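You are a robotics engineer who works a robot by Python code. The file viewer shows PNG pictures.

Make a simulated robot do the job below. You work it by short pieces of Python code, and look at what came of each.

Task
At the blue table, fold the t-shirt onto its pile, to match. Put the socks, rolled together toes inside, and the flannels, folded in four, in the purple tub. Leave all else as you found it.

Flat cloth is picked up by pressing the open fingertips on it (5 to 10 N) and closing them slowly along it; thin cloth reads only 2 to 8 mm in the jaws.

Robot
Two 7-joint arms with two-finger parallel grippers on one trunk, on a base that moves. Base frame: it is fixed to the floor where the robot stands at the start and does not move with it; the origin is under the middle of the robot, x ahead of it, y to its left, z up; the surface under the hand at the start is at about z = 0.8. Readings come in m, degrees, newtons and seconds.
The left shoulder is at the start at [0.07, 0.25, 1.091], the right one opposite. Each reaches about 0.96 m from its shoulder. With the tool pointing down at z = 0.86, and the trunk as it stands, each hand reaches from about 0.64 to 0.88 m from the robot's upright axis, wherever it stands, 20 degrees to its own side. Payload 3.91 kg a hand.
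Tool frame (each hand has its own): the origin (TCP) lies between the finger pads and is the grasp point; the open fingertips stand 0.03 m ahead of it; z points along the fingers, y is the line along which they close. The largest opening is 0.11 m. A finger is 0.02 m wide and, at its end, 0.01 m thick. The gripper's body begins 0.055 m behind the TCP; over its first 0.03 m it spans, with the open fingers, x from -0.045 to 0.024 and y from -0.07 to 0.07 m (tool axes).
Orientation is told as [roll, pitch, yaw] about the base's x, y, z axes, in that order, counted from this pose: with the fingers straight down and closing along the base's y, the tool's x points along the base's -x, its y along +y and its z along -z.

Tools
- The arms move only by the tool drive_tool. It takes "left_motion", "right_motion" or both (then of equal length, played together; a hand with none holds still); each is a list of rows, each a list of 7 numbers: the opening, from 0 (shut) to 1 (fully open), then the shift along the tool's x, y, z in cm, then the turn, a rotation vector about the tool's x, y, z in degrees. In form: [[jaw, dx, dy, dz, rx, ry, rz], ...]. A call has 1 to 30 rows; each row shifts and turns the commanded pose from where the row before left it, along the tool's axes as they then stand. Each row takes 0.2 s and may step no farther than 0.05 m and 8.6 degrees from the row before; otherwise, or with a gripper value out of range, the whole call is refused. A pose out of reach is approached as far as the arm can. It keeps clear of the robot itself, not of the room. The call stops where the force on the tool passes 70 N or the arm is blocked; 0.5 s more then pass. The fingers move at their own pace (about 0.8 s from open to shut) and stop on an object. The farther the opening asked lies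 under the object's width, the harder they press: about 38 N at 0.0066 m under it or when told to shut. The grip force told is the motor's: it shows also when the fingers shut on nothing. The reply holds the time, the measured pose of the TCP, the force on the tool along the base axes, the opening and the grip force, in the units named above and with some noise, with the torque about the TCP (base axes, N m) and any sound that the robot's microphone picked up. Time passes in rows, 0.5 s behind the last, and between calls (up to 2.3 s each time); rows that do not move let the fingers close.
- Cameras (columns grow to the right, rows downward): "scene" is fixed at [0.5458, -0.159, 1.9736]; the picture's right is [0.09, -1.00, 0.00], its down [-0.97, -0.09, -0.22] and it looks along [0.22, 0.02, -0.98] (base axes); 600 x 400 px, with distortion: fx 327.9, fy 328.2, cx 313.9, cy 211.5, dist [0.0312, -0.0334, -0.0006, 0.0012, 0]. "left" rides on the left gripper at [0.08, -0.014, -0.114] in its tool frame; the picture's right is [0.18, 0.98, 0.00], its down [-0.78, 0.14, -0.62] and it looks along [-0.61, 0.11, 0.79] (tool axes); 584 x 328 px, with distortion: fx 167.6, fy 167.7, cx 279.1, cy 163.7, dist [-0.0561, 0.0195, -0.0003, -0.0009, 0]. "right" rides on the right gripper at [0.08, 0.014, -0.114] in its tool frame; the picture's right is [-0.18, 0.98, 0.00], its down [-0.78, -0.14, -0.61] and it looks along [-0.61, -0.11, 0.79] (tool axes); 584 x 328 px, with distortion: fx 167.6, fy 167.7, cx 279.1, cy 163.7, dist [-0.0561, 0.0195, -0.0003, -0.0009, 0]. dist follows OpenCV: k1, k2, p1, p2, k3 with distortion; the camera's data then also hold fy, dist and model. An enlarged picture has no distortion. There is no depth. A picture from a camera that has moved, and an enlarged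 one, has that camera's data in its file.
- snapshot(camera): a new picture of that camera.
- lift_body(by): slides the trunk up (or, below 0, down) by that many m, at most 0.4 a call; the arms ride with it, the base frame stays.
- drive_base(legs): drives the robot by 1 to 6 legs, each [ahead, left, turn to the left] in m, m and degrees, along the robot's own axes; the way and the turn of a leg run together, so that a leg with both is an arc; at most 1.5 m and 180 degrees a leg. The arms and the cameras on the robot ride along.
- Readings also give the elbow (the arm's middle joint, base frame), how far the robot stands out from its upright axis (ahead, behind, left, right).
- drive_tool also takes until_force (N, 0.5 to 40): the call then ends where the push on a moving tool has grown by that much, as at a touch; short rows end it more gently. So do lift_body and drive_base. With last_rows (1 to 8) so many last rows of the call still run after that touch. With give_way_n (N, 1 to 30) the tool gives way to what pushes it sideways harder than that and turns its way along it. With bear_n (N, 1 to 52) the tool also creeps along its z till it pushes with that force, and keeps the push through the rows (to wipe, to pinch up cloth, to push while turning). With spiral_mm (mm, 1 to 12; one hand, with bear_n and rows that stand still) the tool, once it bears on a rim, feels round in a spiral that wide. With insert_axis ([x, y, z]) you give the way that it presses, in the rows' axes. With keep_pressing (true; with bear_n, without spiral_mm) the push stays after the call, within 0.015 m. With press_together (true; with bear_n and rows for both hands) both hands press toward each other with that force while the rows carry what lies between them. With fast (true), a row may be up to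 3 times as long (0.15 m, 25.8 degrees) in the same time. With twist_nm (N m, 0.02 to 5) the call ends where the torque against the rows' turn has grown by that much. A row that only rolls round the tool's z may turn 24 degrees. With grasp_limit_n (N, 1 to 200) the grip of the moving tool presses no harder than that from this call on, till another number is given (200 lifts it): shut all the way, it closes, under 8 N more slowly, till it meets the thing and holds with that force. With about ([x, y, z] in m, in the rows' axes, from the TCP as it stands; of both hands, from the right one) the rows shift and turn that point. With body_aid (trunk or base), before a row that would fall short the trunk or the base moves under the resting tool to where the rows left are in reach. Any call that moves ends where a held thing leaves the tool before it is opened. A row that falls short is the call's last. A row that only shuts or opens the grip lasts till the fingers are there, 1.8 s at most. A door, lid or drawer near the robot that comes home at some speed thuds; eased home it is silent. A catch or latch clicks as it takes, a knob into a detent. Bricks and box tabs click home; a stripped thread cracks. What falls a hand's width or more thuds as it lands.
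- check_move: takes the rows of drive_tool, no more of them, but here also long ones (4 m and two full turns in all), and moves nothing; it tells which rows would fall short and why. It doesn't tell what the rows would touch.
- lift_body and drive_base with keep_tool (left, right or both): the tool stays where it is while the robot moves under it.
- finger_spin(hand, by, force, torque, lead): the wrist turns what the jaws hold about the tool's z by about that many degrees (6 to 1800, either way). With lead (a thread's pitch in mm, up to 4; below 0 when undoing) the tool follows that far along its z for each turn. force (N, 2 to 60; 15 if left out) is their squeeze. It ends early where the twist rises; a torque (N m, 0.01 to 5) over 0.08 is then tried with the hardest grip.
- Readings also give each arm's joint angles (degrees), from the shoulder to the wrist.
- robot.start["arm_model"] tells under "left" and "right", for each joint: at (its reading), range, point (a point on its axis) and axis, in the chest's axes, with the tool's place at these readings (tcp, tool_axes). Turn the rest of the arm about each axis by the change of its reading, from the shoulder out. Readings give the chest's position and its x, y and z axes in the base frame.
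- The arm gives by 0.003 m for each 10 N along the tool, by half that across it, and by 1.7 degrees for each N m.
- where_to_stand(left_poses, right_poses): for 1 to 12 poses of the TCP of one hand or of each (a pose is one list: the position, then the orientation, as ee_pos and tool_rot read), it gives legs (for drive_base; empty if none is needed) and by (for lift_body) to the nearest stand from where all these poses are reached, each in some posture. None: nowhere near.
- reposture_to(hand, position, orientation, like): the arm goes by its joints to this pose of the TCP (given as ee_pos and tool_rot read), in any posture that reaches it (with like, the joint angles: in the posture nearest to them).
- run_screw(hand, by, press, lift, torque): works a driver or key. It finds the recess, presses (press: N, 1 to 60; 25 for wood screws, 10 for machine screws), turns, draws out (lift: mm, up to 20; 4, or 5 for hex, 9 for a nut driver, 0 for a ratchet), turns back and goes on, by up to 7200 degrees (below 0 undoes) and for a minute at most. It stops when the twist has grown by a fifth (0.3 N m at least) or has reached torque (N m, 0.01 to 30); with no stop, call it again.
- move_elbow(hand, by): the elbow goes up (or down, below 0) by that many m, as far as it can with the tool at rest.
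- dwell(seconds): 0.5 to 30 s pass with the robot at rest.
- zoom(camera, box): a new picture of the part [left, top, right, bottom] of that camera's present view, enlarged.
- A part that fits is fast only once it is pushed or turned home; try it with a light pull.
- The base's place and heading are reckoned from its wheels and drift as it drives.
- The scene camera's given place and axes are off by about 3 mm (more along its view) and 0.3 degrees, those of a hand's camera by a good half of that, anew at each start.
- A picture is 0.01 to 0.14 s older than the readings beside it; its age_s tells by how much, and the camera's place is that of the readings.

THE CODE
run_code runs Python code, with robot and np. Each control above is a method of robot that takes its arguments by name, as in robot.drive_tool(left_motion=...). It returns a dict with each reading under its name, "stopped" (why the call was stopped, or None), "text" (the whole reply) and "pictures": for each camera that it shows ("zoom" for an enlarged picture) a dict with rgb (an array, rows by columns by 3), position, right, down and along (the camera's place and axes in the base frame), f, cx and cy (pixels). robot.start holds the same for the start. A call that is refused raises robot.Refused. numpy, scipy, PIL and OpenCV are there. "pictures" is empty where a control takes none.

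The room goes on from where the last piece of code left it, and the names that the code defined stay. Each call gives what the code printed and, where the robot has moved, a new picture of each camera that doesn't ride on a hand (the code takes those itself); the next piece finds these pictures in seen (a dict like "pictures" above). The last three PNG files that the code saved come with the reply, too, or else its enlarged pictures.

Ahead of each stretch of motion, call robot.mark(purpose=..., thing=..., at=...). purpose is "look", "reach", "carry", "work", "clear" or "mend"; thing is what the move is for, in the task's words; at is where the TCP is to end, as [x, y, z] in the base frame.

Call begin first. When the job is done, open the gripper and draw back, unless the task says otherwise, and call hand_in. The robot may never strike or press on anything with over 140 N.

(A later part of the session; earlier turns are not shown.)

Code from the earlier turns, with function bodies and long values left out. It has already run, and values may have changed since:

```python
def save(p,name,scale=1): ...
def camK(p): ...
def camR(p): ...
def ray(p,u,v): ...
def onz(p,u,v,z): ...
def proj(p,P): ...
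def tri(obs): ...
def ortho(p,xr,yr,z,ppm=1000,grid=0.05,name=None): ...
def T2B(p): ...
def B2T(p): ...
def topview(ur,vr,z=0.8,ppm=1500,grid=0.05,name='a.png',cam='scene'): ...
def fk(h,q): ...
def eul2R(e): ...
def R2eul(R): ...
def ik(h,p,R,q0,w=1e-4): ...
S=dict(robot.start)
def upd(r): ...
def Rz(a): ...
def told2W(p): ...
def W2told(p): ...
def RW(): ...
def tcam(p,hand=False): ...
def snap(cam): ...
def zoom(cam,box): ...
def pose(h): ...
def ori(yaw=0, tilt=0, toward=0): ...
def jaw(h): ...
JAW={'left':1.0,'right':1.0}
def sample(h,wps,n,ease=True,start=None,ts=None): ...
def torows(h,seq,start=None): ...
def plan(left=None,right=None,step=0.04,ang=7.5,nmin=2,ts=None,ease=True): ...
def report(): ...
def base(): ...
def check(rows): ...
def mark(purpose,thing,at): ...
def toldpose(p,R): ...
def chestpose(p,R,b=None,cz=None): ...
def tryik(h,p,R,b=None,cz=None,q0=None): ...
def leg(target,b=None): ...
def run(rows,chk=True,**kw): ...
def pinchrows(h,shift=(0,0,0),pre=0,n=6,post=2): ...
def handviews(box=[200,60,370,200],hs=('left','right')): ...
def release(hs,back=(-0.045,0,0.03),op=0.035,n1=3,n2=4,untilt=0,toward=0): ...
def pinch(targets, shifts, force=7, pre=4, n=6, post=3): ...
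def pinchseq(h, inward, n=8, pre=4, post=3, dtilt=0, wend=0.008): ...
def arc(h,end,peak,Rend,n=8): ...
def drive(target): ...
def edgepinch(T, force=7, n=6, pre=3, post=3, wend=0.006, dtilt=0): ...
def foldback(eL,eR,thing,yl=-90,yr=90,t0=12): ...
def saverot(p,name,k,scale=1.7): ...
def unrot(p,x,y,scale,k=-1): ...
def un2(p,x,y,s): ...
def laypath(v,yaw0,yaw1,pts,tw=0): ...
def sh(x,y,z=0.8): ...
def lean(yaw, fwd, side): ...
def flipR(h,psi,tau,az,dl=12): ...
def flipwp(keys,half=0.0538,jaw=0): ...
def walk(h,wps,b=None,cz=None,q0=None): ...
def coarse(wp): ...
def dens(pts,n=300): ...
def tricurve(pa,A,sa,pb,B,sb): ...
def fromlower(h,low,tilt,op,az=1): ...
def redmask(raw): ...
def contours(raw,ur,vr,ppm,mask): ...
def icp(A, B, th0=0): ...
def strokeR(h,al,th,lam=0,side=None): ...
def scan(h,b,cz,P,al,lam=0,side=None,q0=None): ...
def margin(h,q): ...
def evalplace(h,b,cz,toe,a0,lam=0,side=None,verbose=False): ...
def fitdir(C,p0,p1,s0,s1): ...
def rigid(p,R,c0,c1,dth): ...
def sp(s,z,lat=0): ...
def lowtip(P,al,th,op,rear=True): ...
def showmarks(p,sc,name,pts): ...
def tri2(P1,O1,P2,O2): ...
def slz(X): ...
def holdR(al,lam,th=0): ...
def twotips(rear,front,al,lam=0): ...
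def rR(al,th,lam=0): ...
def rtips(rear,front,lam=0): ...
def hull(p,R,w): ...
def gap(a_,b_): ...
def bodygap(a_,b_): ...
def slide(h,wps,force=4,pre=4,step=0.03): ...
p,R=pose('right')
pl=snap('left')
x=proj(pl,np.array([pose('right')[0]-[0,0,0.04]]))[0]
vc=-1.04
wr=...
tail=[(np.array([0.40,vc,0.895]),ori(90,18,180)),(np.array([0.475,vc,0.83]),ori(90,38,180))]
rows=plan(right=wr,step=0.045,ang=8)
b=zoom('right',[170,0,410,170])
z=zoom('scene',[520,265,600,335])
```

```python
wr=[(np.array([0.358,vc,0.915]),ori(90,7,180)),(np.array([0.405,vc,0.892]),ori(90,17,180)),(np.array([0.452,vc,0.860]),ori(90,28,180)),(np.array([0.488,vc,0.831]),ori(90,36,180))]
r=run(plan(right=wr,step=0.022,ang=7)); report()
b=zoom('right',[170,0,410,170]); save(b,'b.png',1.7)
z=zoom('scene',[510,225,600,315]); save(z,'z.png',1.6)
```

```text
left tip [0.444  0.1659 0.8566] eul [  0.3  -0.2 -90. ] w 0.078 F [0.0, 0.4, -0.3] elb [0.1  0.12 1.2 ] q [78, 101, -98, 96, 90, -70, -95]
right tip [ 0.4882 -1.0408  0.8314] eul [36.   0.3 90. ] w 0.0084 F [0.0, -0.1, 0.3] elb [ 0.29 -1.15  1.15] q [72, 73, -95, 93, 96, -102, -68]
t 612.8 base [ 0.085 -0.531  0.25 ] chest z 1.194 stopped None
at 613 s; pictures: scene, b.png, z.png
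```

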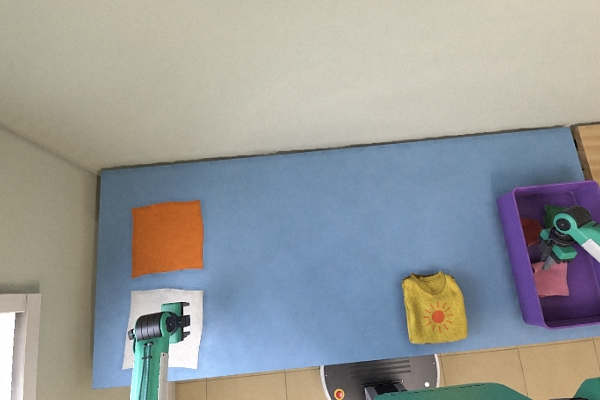

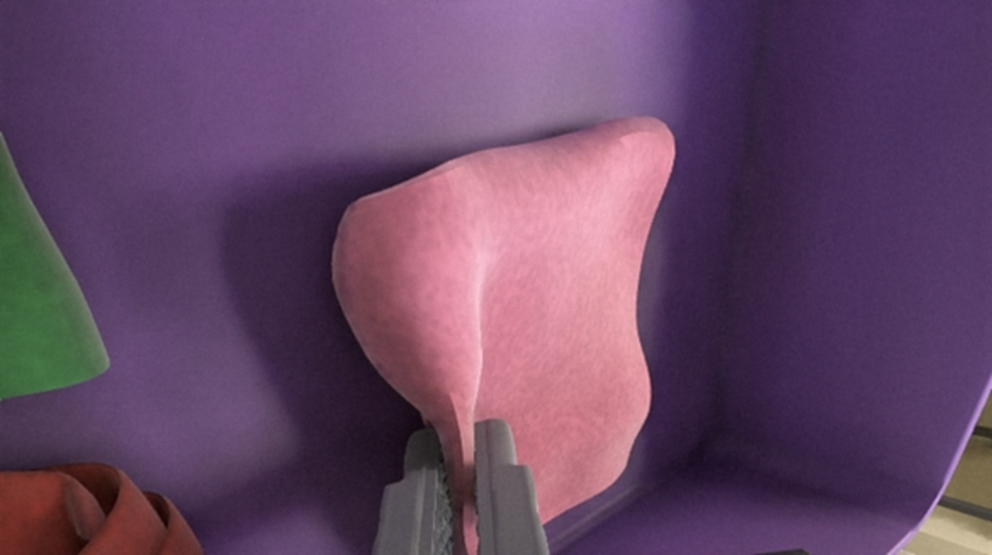

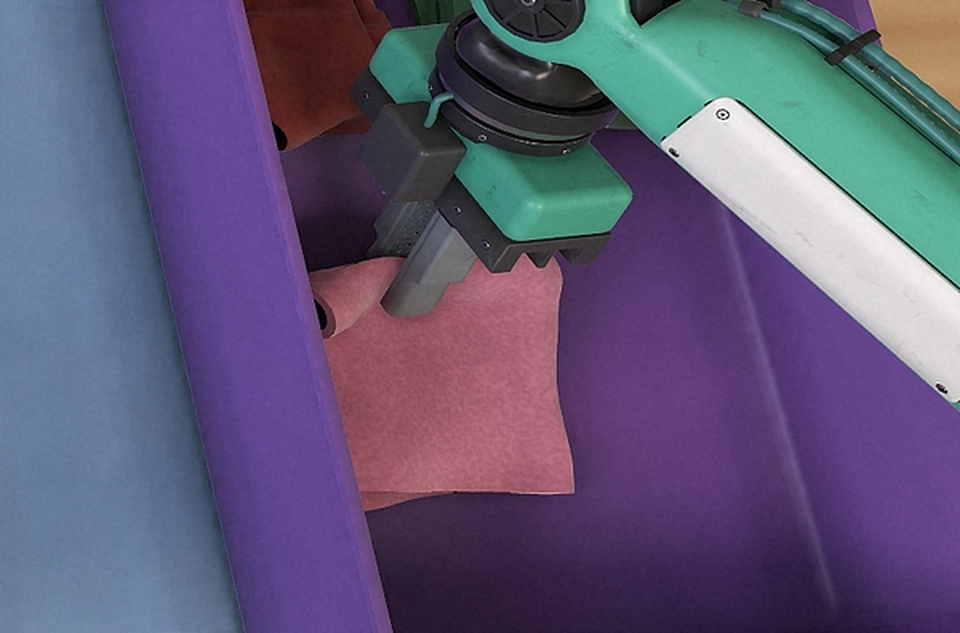

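```python
report()
```

```text
left tip [0.444  0.1659 0.8566] eul [  0.3  -0.2 -90. ] w 0.078 F [0.0, 0.4, -0.3] elb [0.1  0.12 1.2 ] q [78, 101, -98, 96, 90, -70, -95]
right tip [ 0.4882 -1.0408  0.8314] eul [36.   0.3 90. ] w 0.0084 F [0.0, -0.1, 0.3] elb [ 0.29 -1.15  1.15] q [72, 73, -95, 93, 96, -102, -68]
t 612.8 base [ 0.085 -0.531  0.25 ] chest z 1.194 stopped None
at 613 s; pictures: none, as the robot has not moved
```

```python
topview((0.27,0.80),(-1.29,-0.90),z=0.81,ppm=1700,name='a.png')
save(snap('right'),'b.png',2)
save(snap('scene'),'c.png',2)
```

```text
at 613 s; pictures: a.png, b.png, c.png
```

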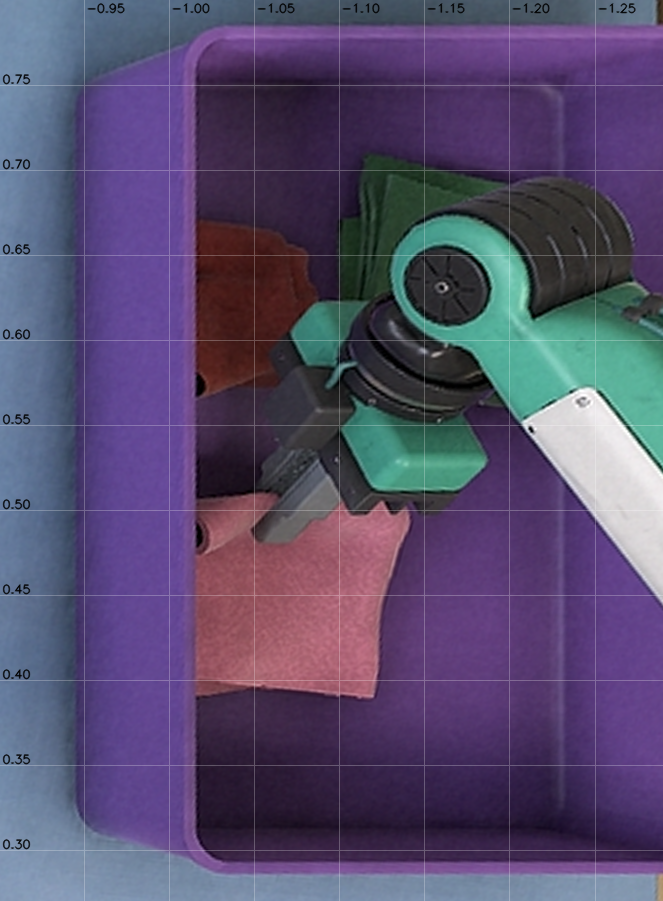

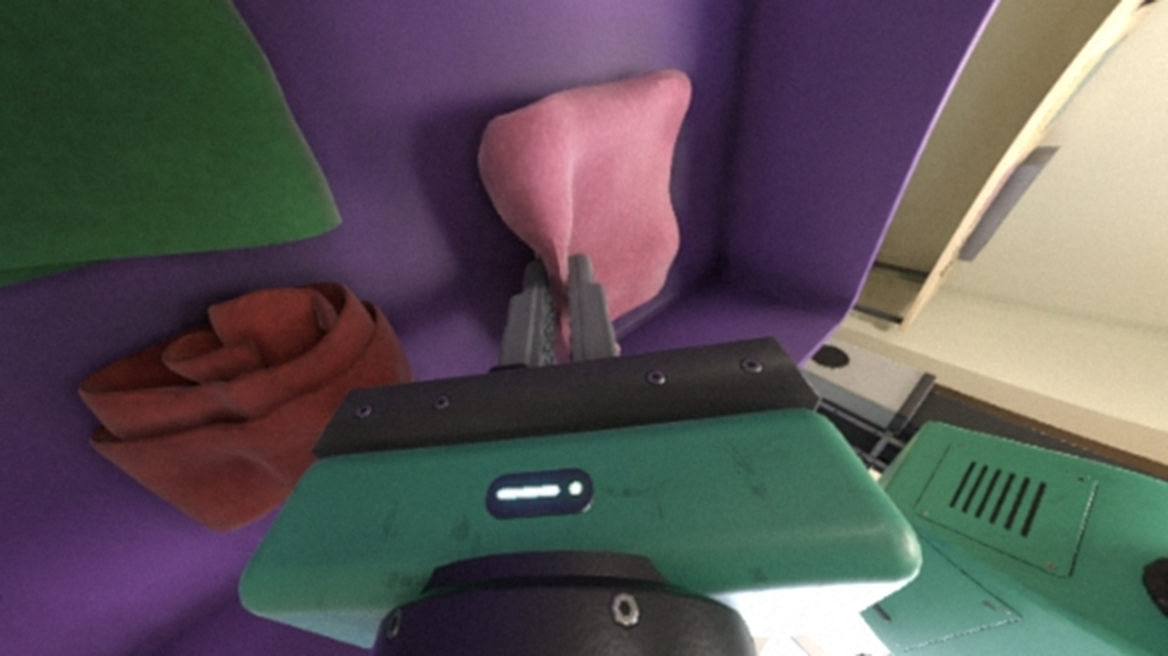

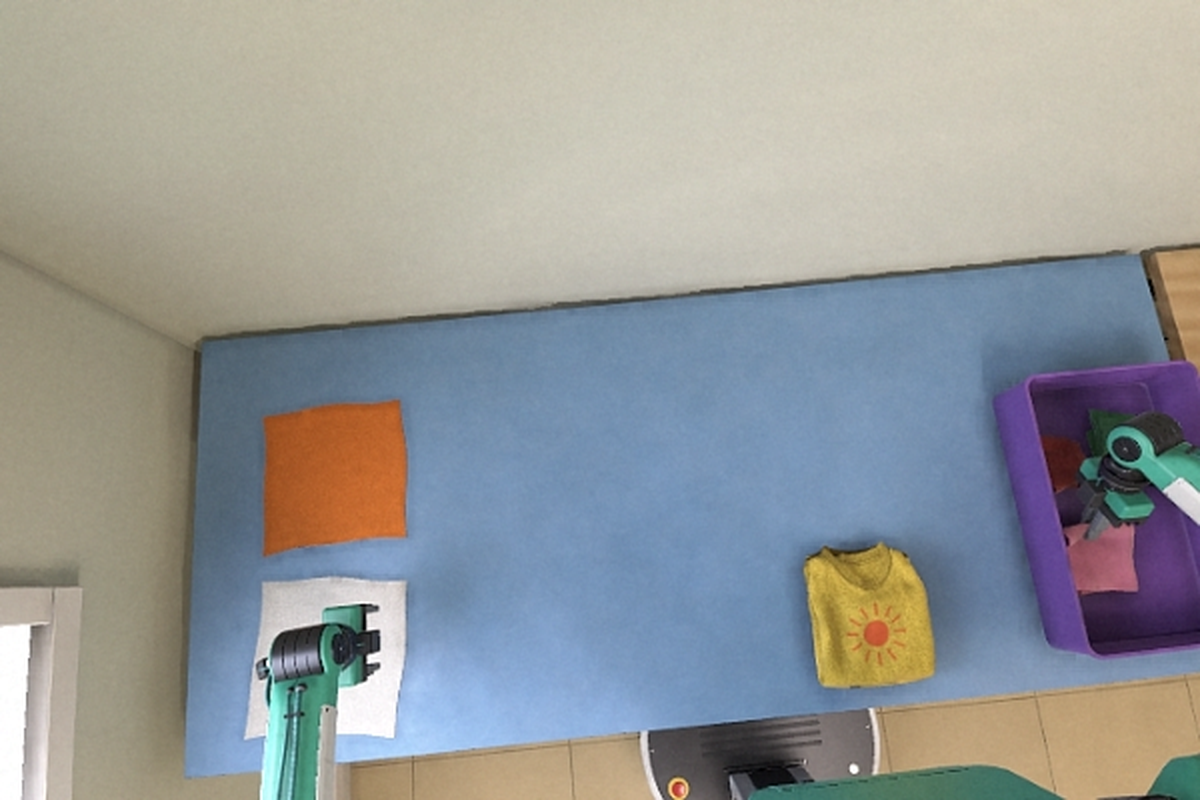

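```python
mark('clear','pink flannel',(0.528,-1.041,0.892))
release(['right'],back=(+0.04,0,0.055),op=0.036,untilt=16,toward=180)
report()
save(snap('right'),'b.png',2)
topview((0.27,0.80),(-1.29,-0.90),z=0.81,ppm=1700,name='a.png');
```

```text
left tip [0.4441 0.1659 0.8566] eul [  0.3  -0.2 -90. ] w 0.078 F [0.0, 0.2, -0.1] elb [0.1  0.12 1.2 ] q [78, 101, -98, 96, 90, -70, -95]
right tip [ 0.5283 -1.0401  0.8922] eul [20.4  0.1 90. ] w 0.0354 F [-0.2, -0.1, 0.0] elb [ 0.26 -1.17  1.17] q [76, 78, -88, 100, 93, -98, -67]
t 615.1 base [ 0.085 -0.531  0.25 ] chest z 1.194 stopped None
at 615 s; pictures: scene, b.png, a.png
```

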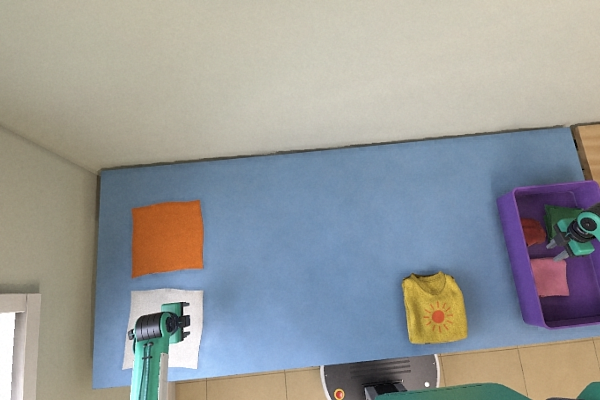

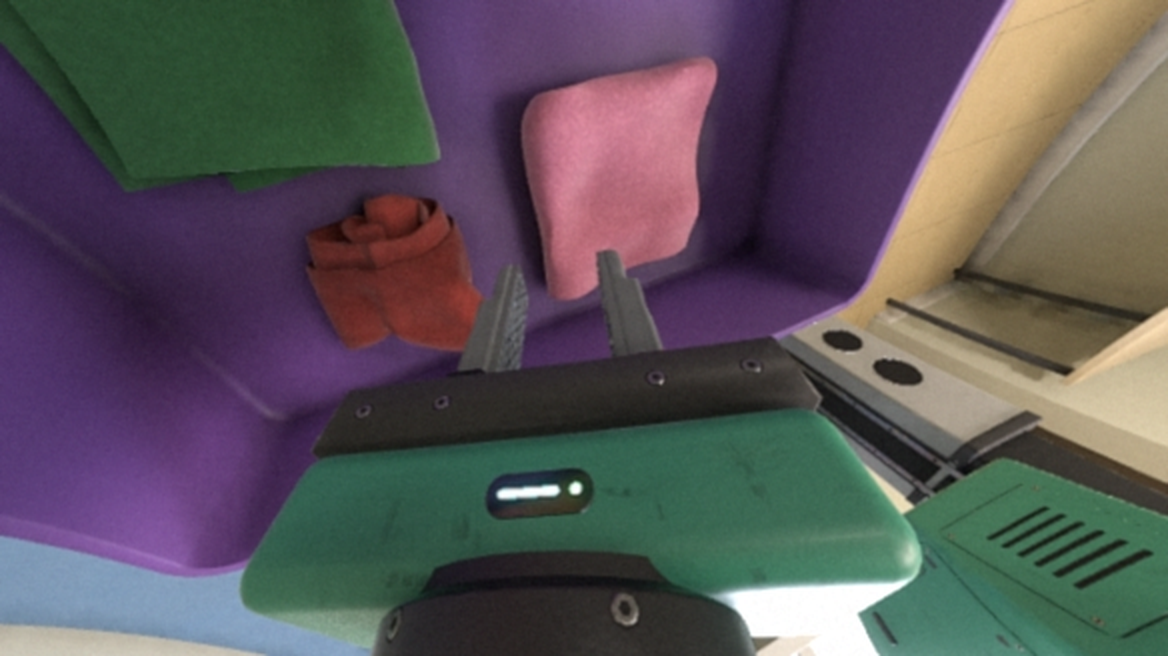

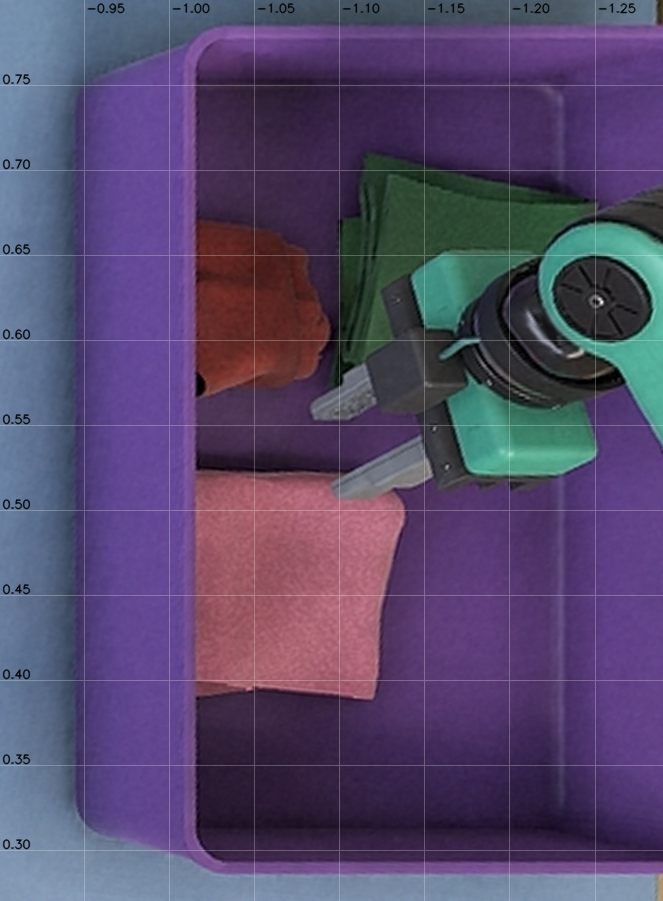

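```python
q=zoom('right',[240,10,390,165]); save(q,'a.png',2)
q=zoom('right',[0,0,240,135]); save(q,'b.png',2)
q,_=topview((0.36,0.56),(-1.17,-0.97),z=0.815,ppm=4000,name='c.png')
```

```text
at 615 s; pictures: a.png, b.png, c.png
```

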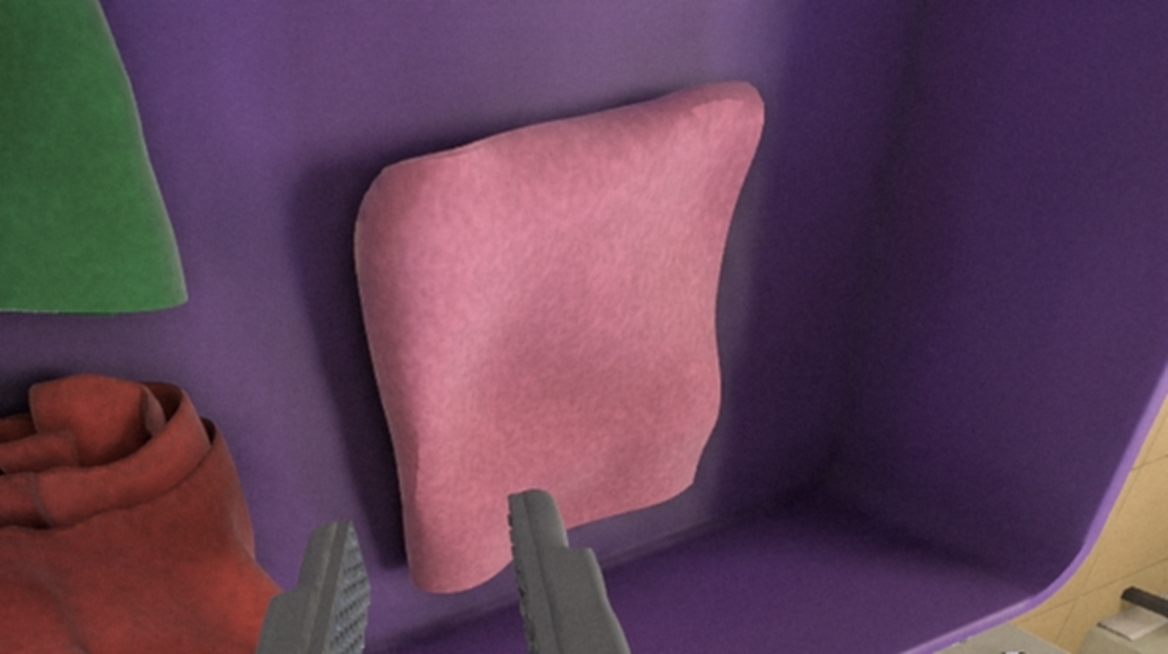

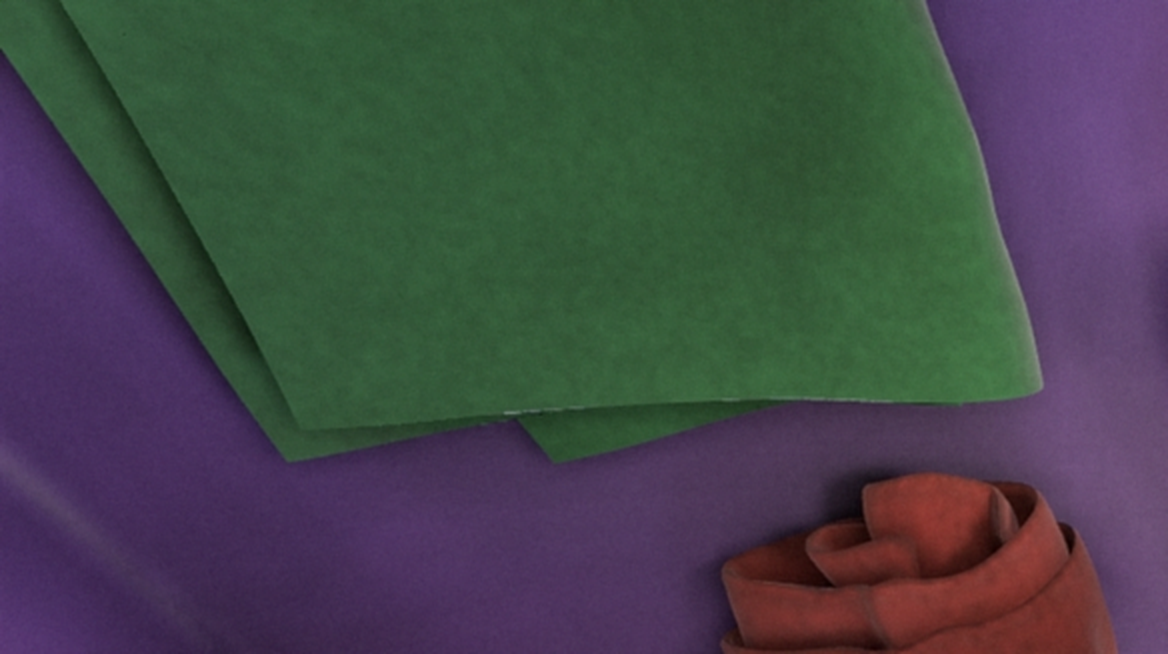

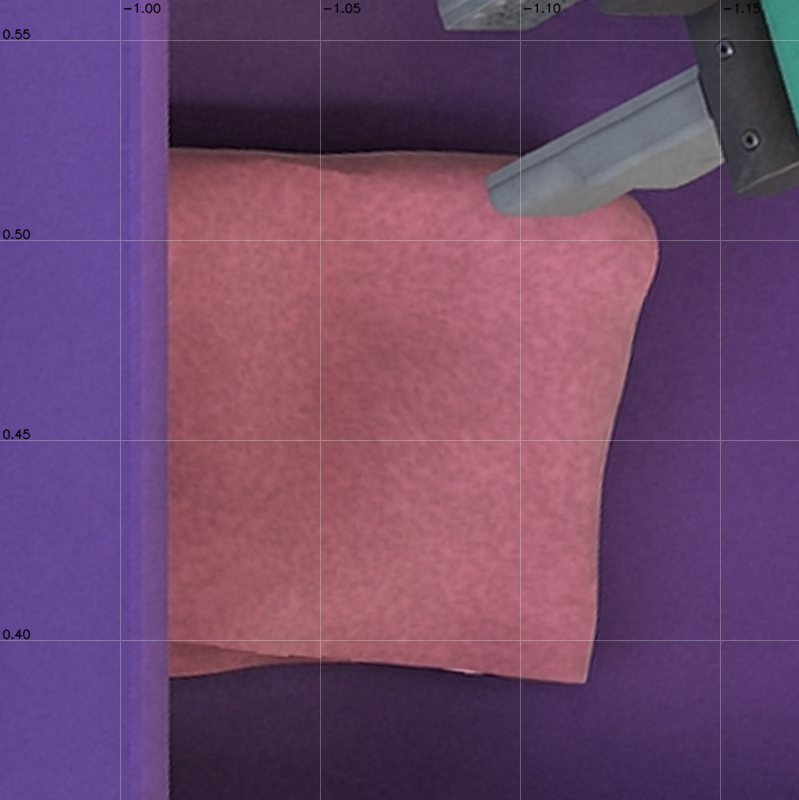

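```python
wR=[([0.545,-1.035,1.00],ori(90,8,180)),([0.59,-0.96,1.05],ori(90)),([0.69,-0.75,1.0],ori(90)),([0.73,-0.63,0.92],ori(90))]
walk('right',wR)
wL=[([0.444,0.166,0.806],ori(-90)),([0.452,0.0,0.806],ori(-90)),([0.49,-0.13,0.806],ori(-90)),([0.58,-0.29,0.806],ori(-90)),([0.645,-0.414,0.806],ori(-90))]
walk('left',wL)
topview((0.24,0.92),(-0.6,0.45),z=0.802,ppm=1000,name='a.png');
```

```text
right [ 0.545 -1.035  1.   ] err 0.0 q [85, 82, -81, 107, 94, -101, -64] el [ 0.23 -1.17  1.19] wr [ 0.57 -1.04  1.22] camz 1.143
right [ 0.59 -0.96  1.05] err 0.0 q [89, 74, -78, 110, 94, -101, -54] el [ 0.28 -1.16  1.2 ] wr [ 0.59 -0.96  1.27] camz 1.194
right [ 0.69 -0.75  1.  ] err 0.0 q [86, 43, -82, 98, 88, -96, -35] el [ 0.46 -1.04  1.18] wr [ 0.69 -0.75  1.22] camz 1.144
right [ 0.73 -0.63  0.92] err 0.0 q [81, 26, -85, 85, 82, -90, -31] el [ 0.52 -0.94  1.14] wr [ 0.73 -0.63  1.14] camz 1.064
left [0.444 0.166 0.806] err 0.0 q [75, 98, -103, 93, 90, -62, -95] el [0.12 0.12 1.2 ] wr [0.44 0.17 1.03] camz 0.95
left [0.452 0.    0.806] err 0.0 q [75, 94, -104, 116, 77, -64, -65] el [0.14 0.12 1.19] wr [ 0.45 -0.    1.03] camz 0.95
left [ 0.49  -0.13   0.806] err 0.0 q [75, 79, -103, 123, 72, -69, -43] el [0.24 0.11 1.17] wr [ 0.49 -0.13  1.03] camz 0.95
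left [ 0.58  -0.29   0.806] err 0.0 q [76, 52, -100, 113, 73, -75, -26] el [0.4  0.02 1.13] wr [ 0.58 -0.29  1.03] camz 0.95
left [ 0.645 -0.414  0.806] err 0.0 q [76, 32, -97, 98, 76, -78, -22] el [ 0.49 -0.09  1.11] wr [ 0.64 -0.41  1.03] camz 0.95
at 615 s; pictures: a.png
```

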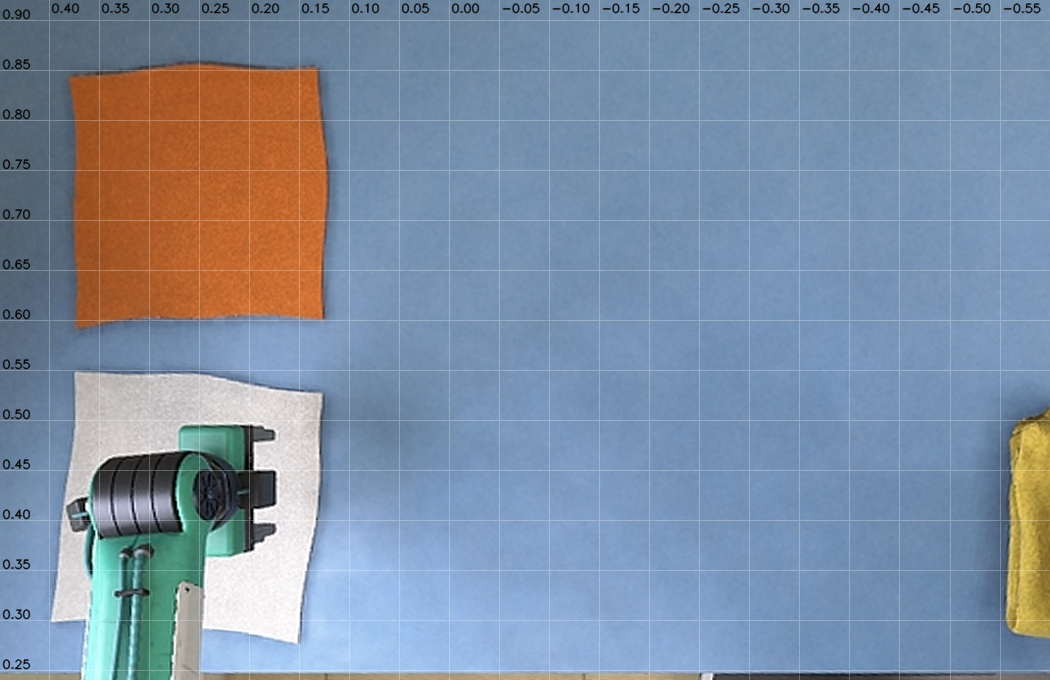

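```python
mark('reach','white flannel',(0.444,0.166,0.811))
wR=[([0.545,-1.035,1.00],ori(90,8,180),0.035/0.11),([0.59,-0.96,1.05],ori(90)),([0.69,-0.75,1.0],ori(90)),([0.73,-0.63,0.92],ori(90))]
run(plan(left=[([0.444,0.166,0.811],ori(-90))],right=wR,step=0.045))
report()
mark('carry','white flannel',(0.664,-0.424,0.805))
z=pose('left')[0][2]
slide('left',[([0.452,0.0,z],ori(-89)),([0.495,-0.14,z],ori(-88)),([0.59,-0.30,z],ori(-86)),([0.664,-0.424,z],ori(-85))],force=4,pre=5)
report()
topview((0.40,0.92),(-0.6,-0.05),z=0.802,ppm=1500,name='a.png');
```

```text
left tip [0.444  0.1668 0.8101] eul [  0.3  -0.3 -90. ] w 0.078 F [0.0, 0.4, 0.0] elb [0.11 0.12 1.2 ] q [75, 98, -102, 94, 90, -63, -95]
right tip [ 0.7303 -0.6293  0.9212] eul [-0.4  0.1 90. ] w 0.0354 F [-0.4, 0.6, 0.2] elb [ 0.52 -0.94  1.14] q [82, 27, -86, 86, 82, -90, -30]
t 619.7 base [ 0.085 -0.531  0.25 ] chest z 1.1932 stopped None
left tip [ 0.6651 -0.4246  0.8025] eul [ -0.2   0.5 -85. ] w 0.0803 F [-0.7, 0.9, 4.2] elb [ 0.49 -0.1   1.08] q [71, 29, -89, 94, 72, -84, -20]
right tip [ 0.7302 -0.6304  0.9216] eul [-0.4  0.  90. ] w 0.0354 F [-0.3, 0.3, -0.1] elb [ 0.52 -0.94  1.14] q [82, 27, -86, 86, 82, -90, -30]
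t 627.3 base [ 0.085 -0.531  0.25 ] chest z 1.1933 stopped None
at 627 s; pictures: scene, a.png
```

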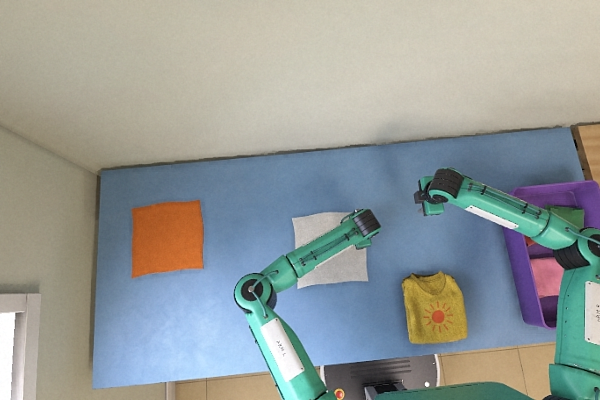

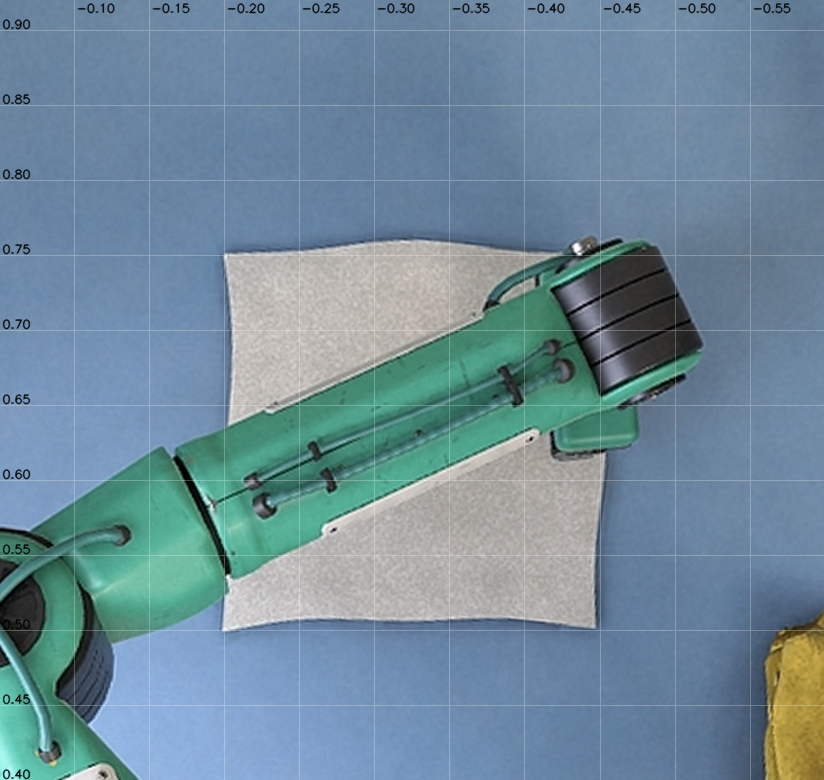

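```python
mark('reach','white flannel',(0.7285,-0.433,0.807))
j=0.035/0.11
run(plan(left=[([0.666,-0.42,0.835],ori(-85),JAW['left']),([0.70,-0.30,0.85],ori(-88),j),([0.7285,-0.217,0.825],ori(-90),j)],
         right=[([0.73,-0.61,0.91],ori(90)),([0.7295,-0.51,0.87],ori(90)),([0.7285,-0.433,0.825],ori(90))],step=0.035,ts=[0.15,0.6,1]))
report()
q,_=topview((0.45,0.82),(-0.52,-0.13),z=0.802,ppm=2000,name='c.png')
for h,nm,vr in(('left','a.png',(-0.27,-0.16)),('right','b.png',(-0.49,-0.38))):
    q=zoom(h,[200,60,370,200]); ortho(q,(0.68,0.79),vr,0.802,ppm=5000,grid=0.01,name=nm)
```

```text
left tip [ 0.7285 -0.2157  0.8221] eul [  0.1   0.  -90. ] w 0.0345 F [0.2, 0.4, -0.5] elb [ 0.43 -0.    1.11] q [72, 46, -85, 85, 78, -81, -51]
right tip [ 0.7287 -0.4319  0.8245] eul [ 0.2  0.  90.1] w 0.0354 F [-0.2, 0.2, 0.3] elb [ 0.54 -0.75  1.1 ] q [76, 0, -90, 62, 77, -83, -26]
t 630.4 base [ 0.085 -0.531  0.25 ] chest z 1.1945 stopped None
at 630 s; pictures: scene, c.png, a.png, b.png
```

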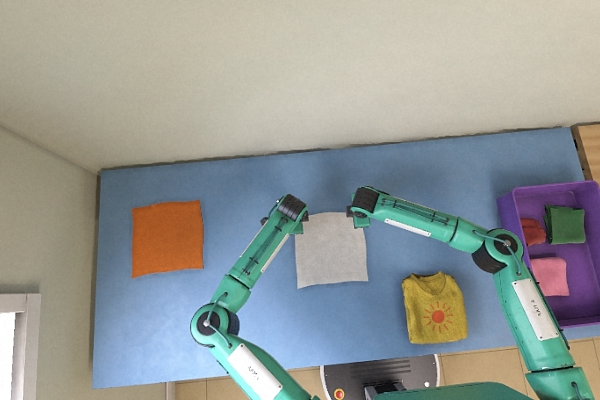

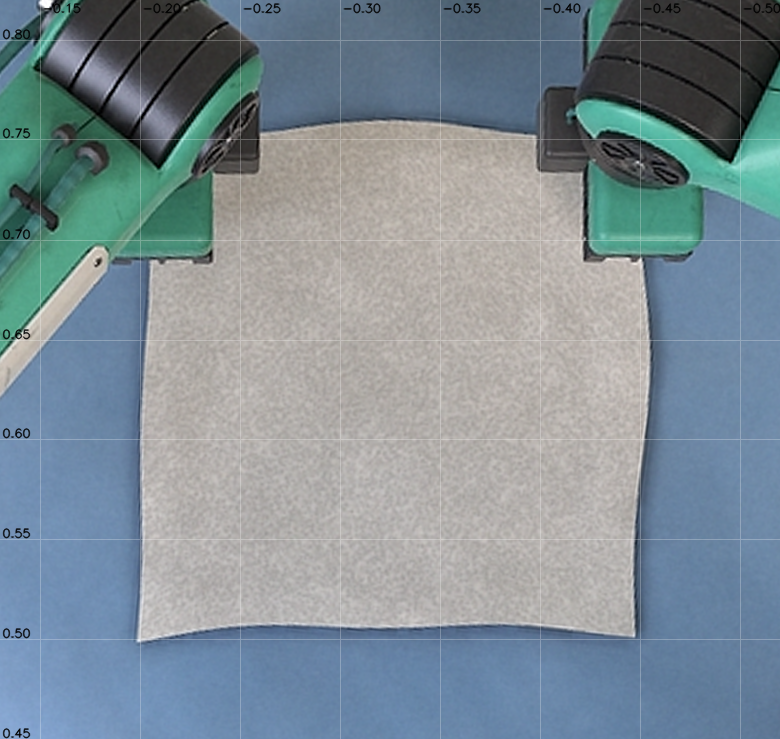

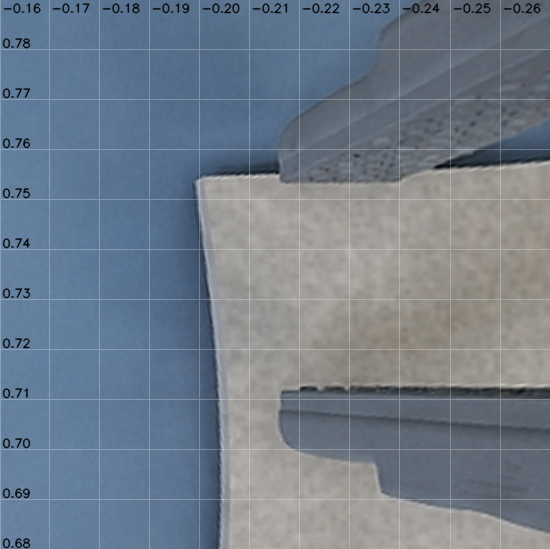

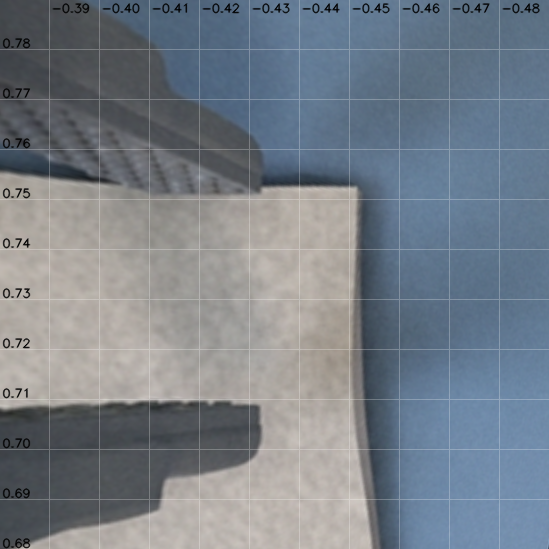

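```python
mark('reach','white flannel',(0.730,-0.4355,0.803))
edgepinch({'left':([0.732,-0.2165,0.807],180),'right':([0.730,-0.4355,0.807],180)},force=7)
report()
handviews()
```

```text
left tip [ 0.7186 -0.2185  0.8016] eul [  0.3  -0.3 -90. ] w 0.0055 F [1.8, -1.3, 6.9] elb [ 0.42 -0.    1.1 ] q [71, 46, -86, 86, 77, -78, -50]
right tip [ 0.7155 -0.4355  0.8031] eul [-0.2 -0.2 90.2] w 0.0061 F [0.3, 2.0, 6.5] elb [ 0.54 -0.76  1.08] q [73, 1, -90, 64, 75, -82, -25]
t 638.7 base [ 0.085 -0.531  0.25 ] chest z 1.1935 stopped None
at 639 s; pictures: scene, a.png, b.png
```

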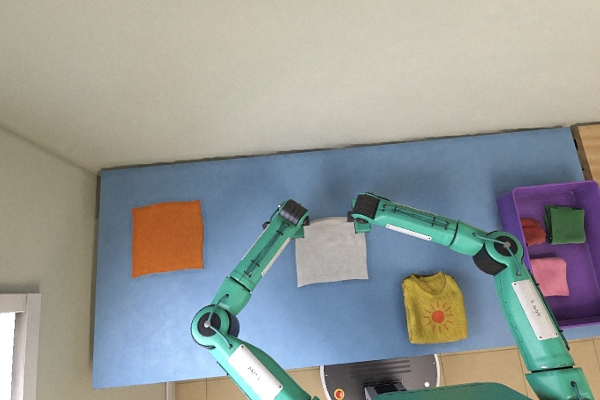

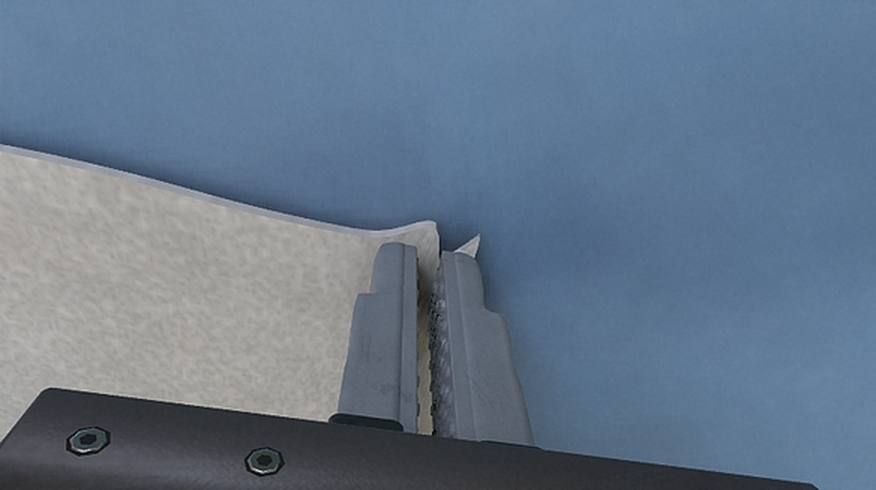

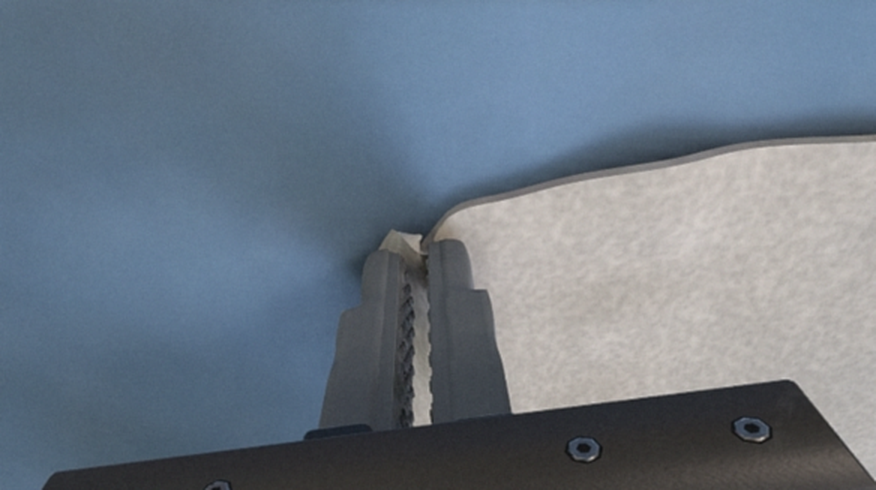

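```python
mark('work','white flannel',(0.66,-0.4345,0.885))
run(plan(left=[([0.705,-0.2175,0.845],ori(-90,4,0)),([0.665,-0.217,0.882],ori(-90,12,0))],
         right=[([0.702,-0.435,0.845],ori(90,4,0)),([0.663,-0.4345,0.882],ori(90,12,0))],step=0.024))
report()
q,_=topview((0.45,0.82),(-0.52,-0.13),z=0.802,ppm=2000,name='c.png')
for h,nm,vr in(('left','a.png',(-0.27,-0.16)),('right','b.png',(-0.49,-0.38))):
    save(snap(h),nm,1.5)
```

```text
left tip [ 0.664  -0.2166  0.8778] eul [ 11.5   0.  -89.7] w 0.0029 F [0.2, -1.3, -0.6] elb [0.37 0.05 1.13] q [73, 58, -84, 110, 70, -78, -38]
right tip [ 0.6637 -0.4346  0.8787] eul [-11.4   0.1  90. ] w 0.0032 F [-0.6, 2.1, -0.5] elb [ 0.55 -0.8   1.12] q [79, 6, -91, 88, 68, -86, -7]
t 640.5 base [ 0.085 -0.531  0.25 ] chest z 1.193 stopped None
at 640 s; pictures: scene, c.png, a.png, b.png
```

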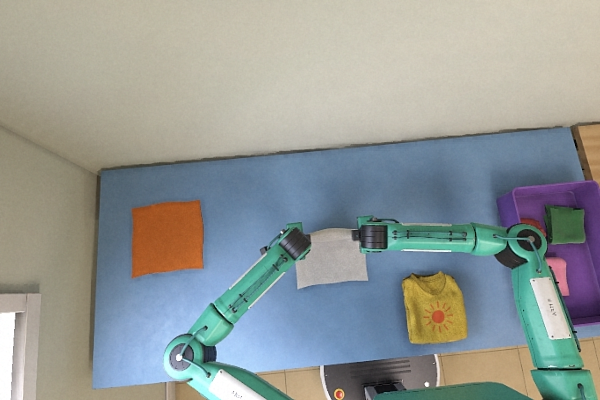

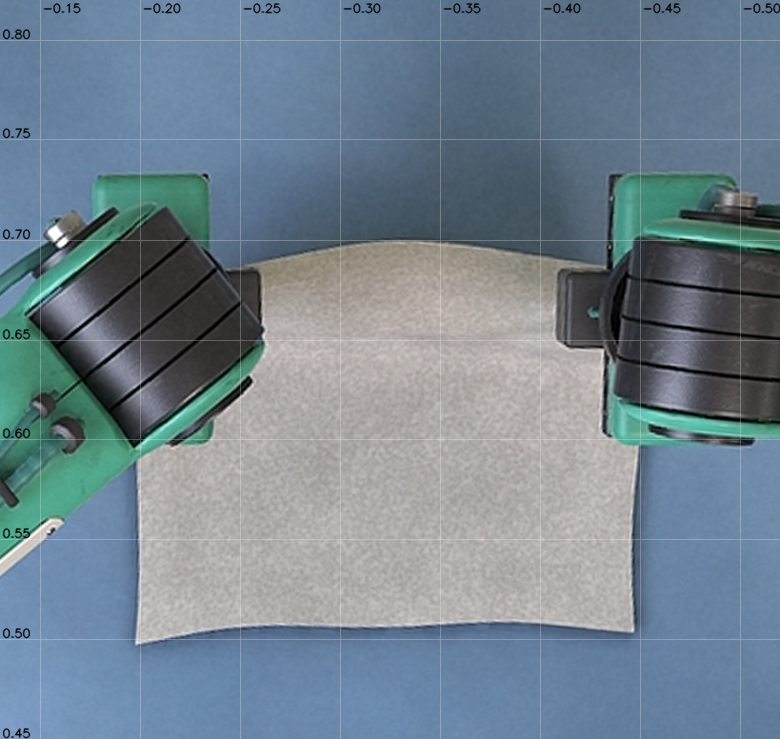

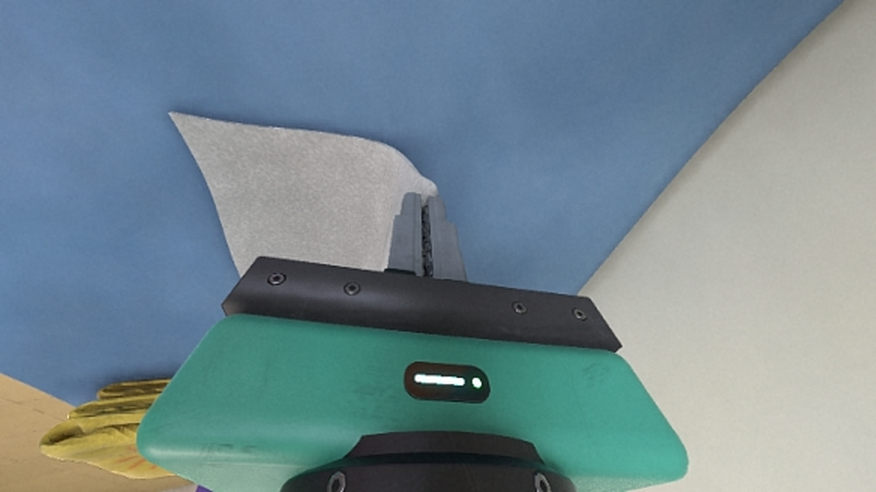

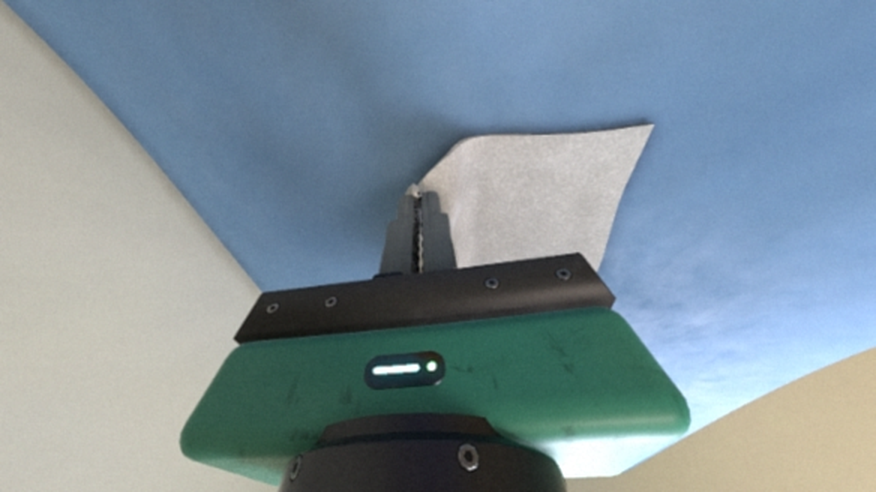

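```python
foldback([0.539,-0.2155,0.82],[0.543,-0.4315,0.82],'white flannel')
report()
q,_=topview((0.42,0.72),(-0.52,-0.13),z=0.802,ppm=2000,name='c.png')
handviews()
```

```text
left tip [ 0.5386 -0.2148  0.82  ] eul [ 35.2   0.1 -90. ] w 0.0026 F [-0.4, -0.7, 0.5] elb [0.26 0.1  1.12] q [55, 74, -92, 136, 20, -64, -9]
right tip [ 0.5427 -0.4299  0.8197] eul [-35.5   0.1  89.8] w 0.0032 F [-0.7, 1.3, 0.2] elb [ 0.54 -0.77  1.08] q [74, 2, -108, 110, 36, -94, 26]
t 642.8 base [ 0.085 -0.531  0.25 ] chest z 1.1929 stopped None
at 643 s; pictures: scene, c.png, a.png, b.png
```

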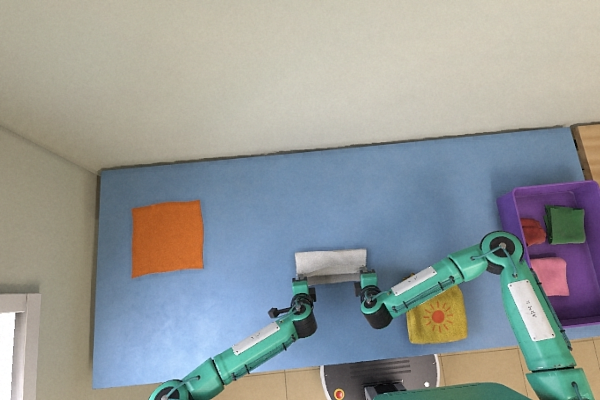

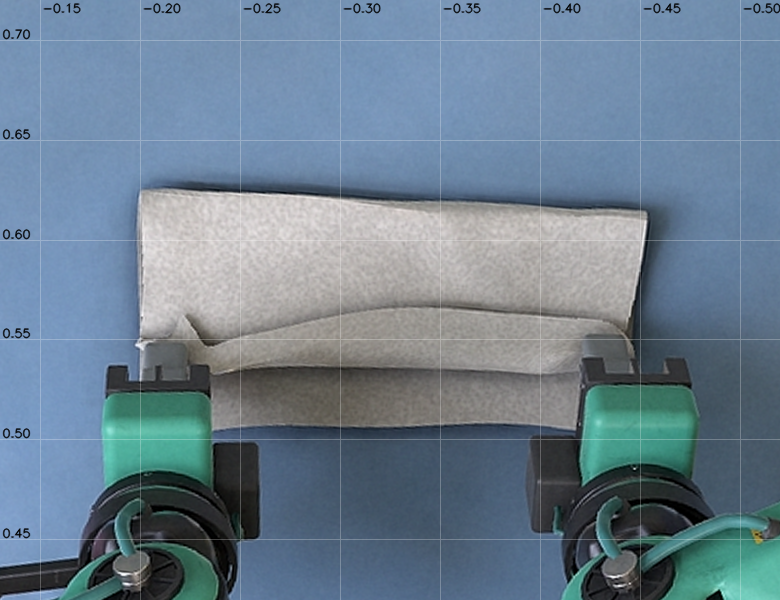

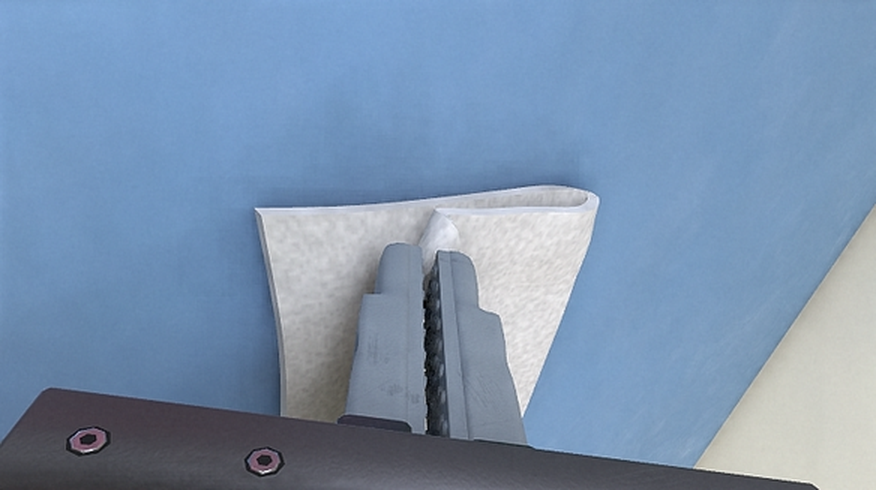

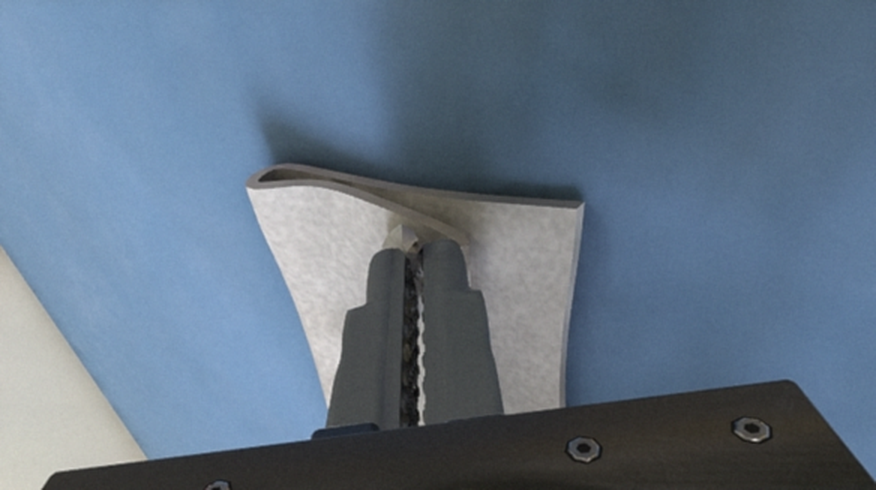

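```python
run(plan(left=[([0.532,-0.2155,0.82],)],right=[([0.546,-0.4305,0.82],)],step=0.015))
mark('clear','white flannel',(0.50,-0.43,0.86))
release(['left','right'],back=(-0.045,0,0.035),untilt=14)
report()
q,_=topview((0.42,0.72),(-0.52,-0.13),z=0.805,ppm=2000,name='c.png')
handviews([170,40,400,200])
```

```text
left tip [ 0.4875 -0.2149  0.8604] eul [ 21.3   0.  -90. ] w 0.0348 F [-0.4, -0.2, 0.0] elb [0.24 0.11 1.14] q [61, 78, -88, 142, 45, -72, -18]
right tip [ 0.5014 -0.4318  0.8605] eul [-21.1   0.3  89.9] w 0.0354 F [-0.2, 0.7, 0.0] elb [ 0.54 -0.78  1.09] q [75, 4, -99, 114, 53, -96, 22]
t 645.8 base [ 0.085 -0.531  0.25 ] chest z 1.1933 stopped None
at 646 s; pictures: scene, c.png, a.png, b.png
```

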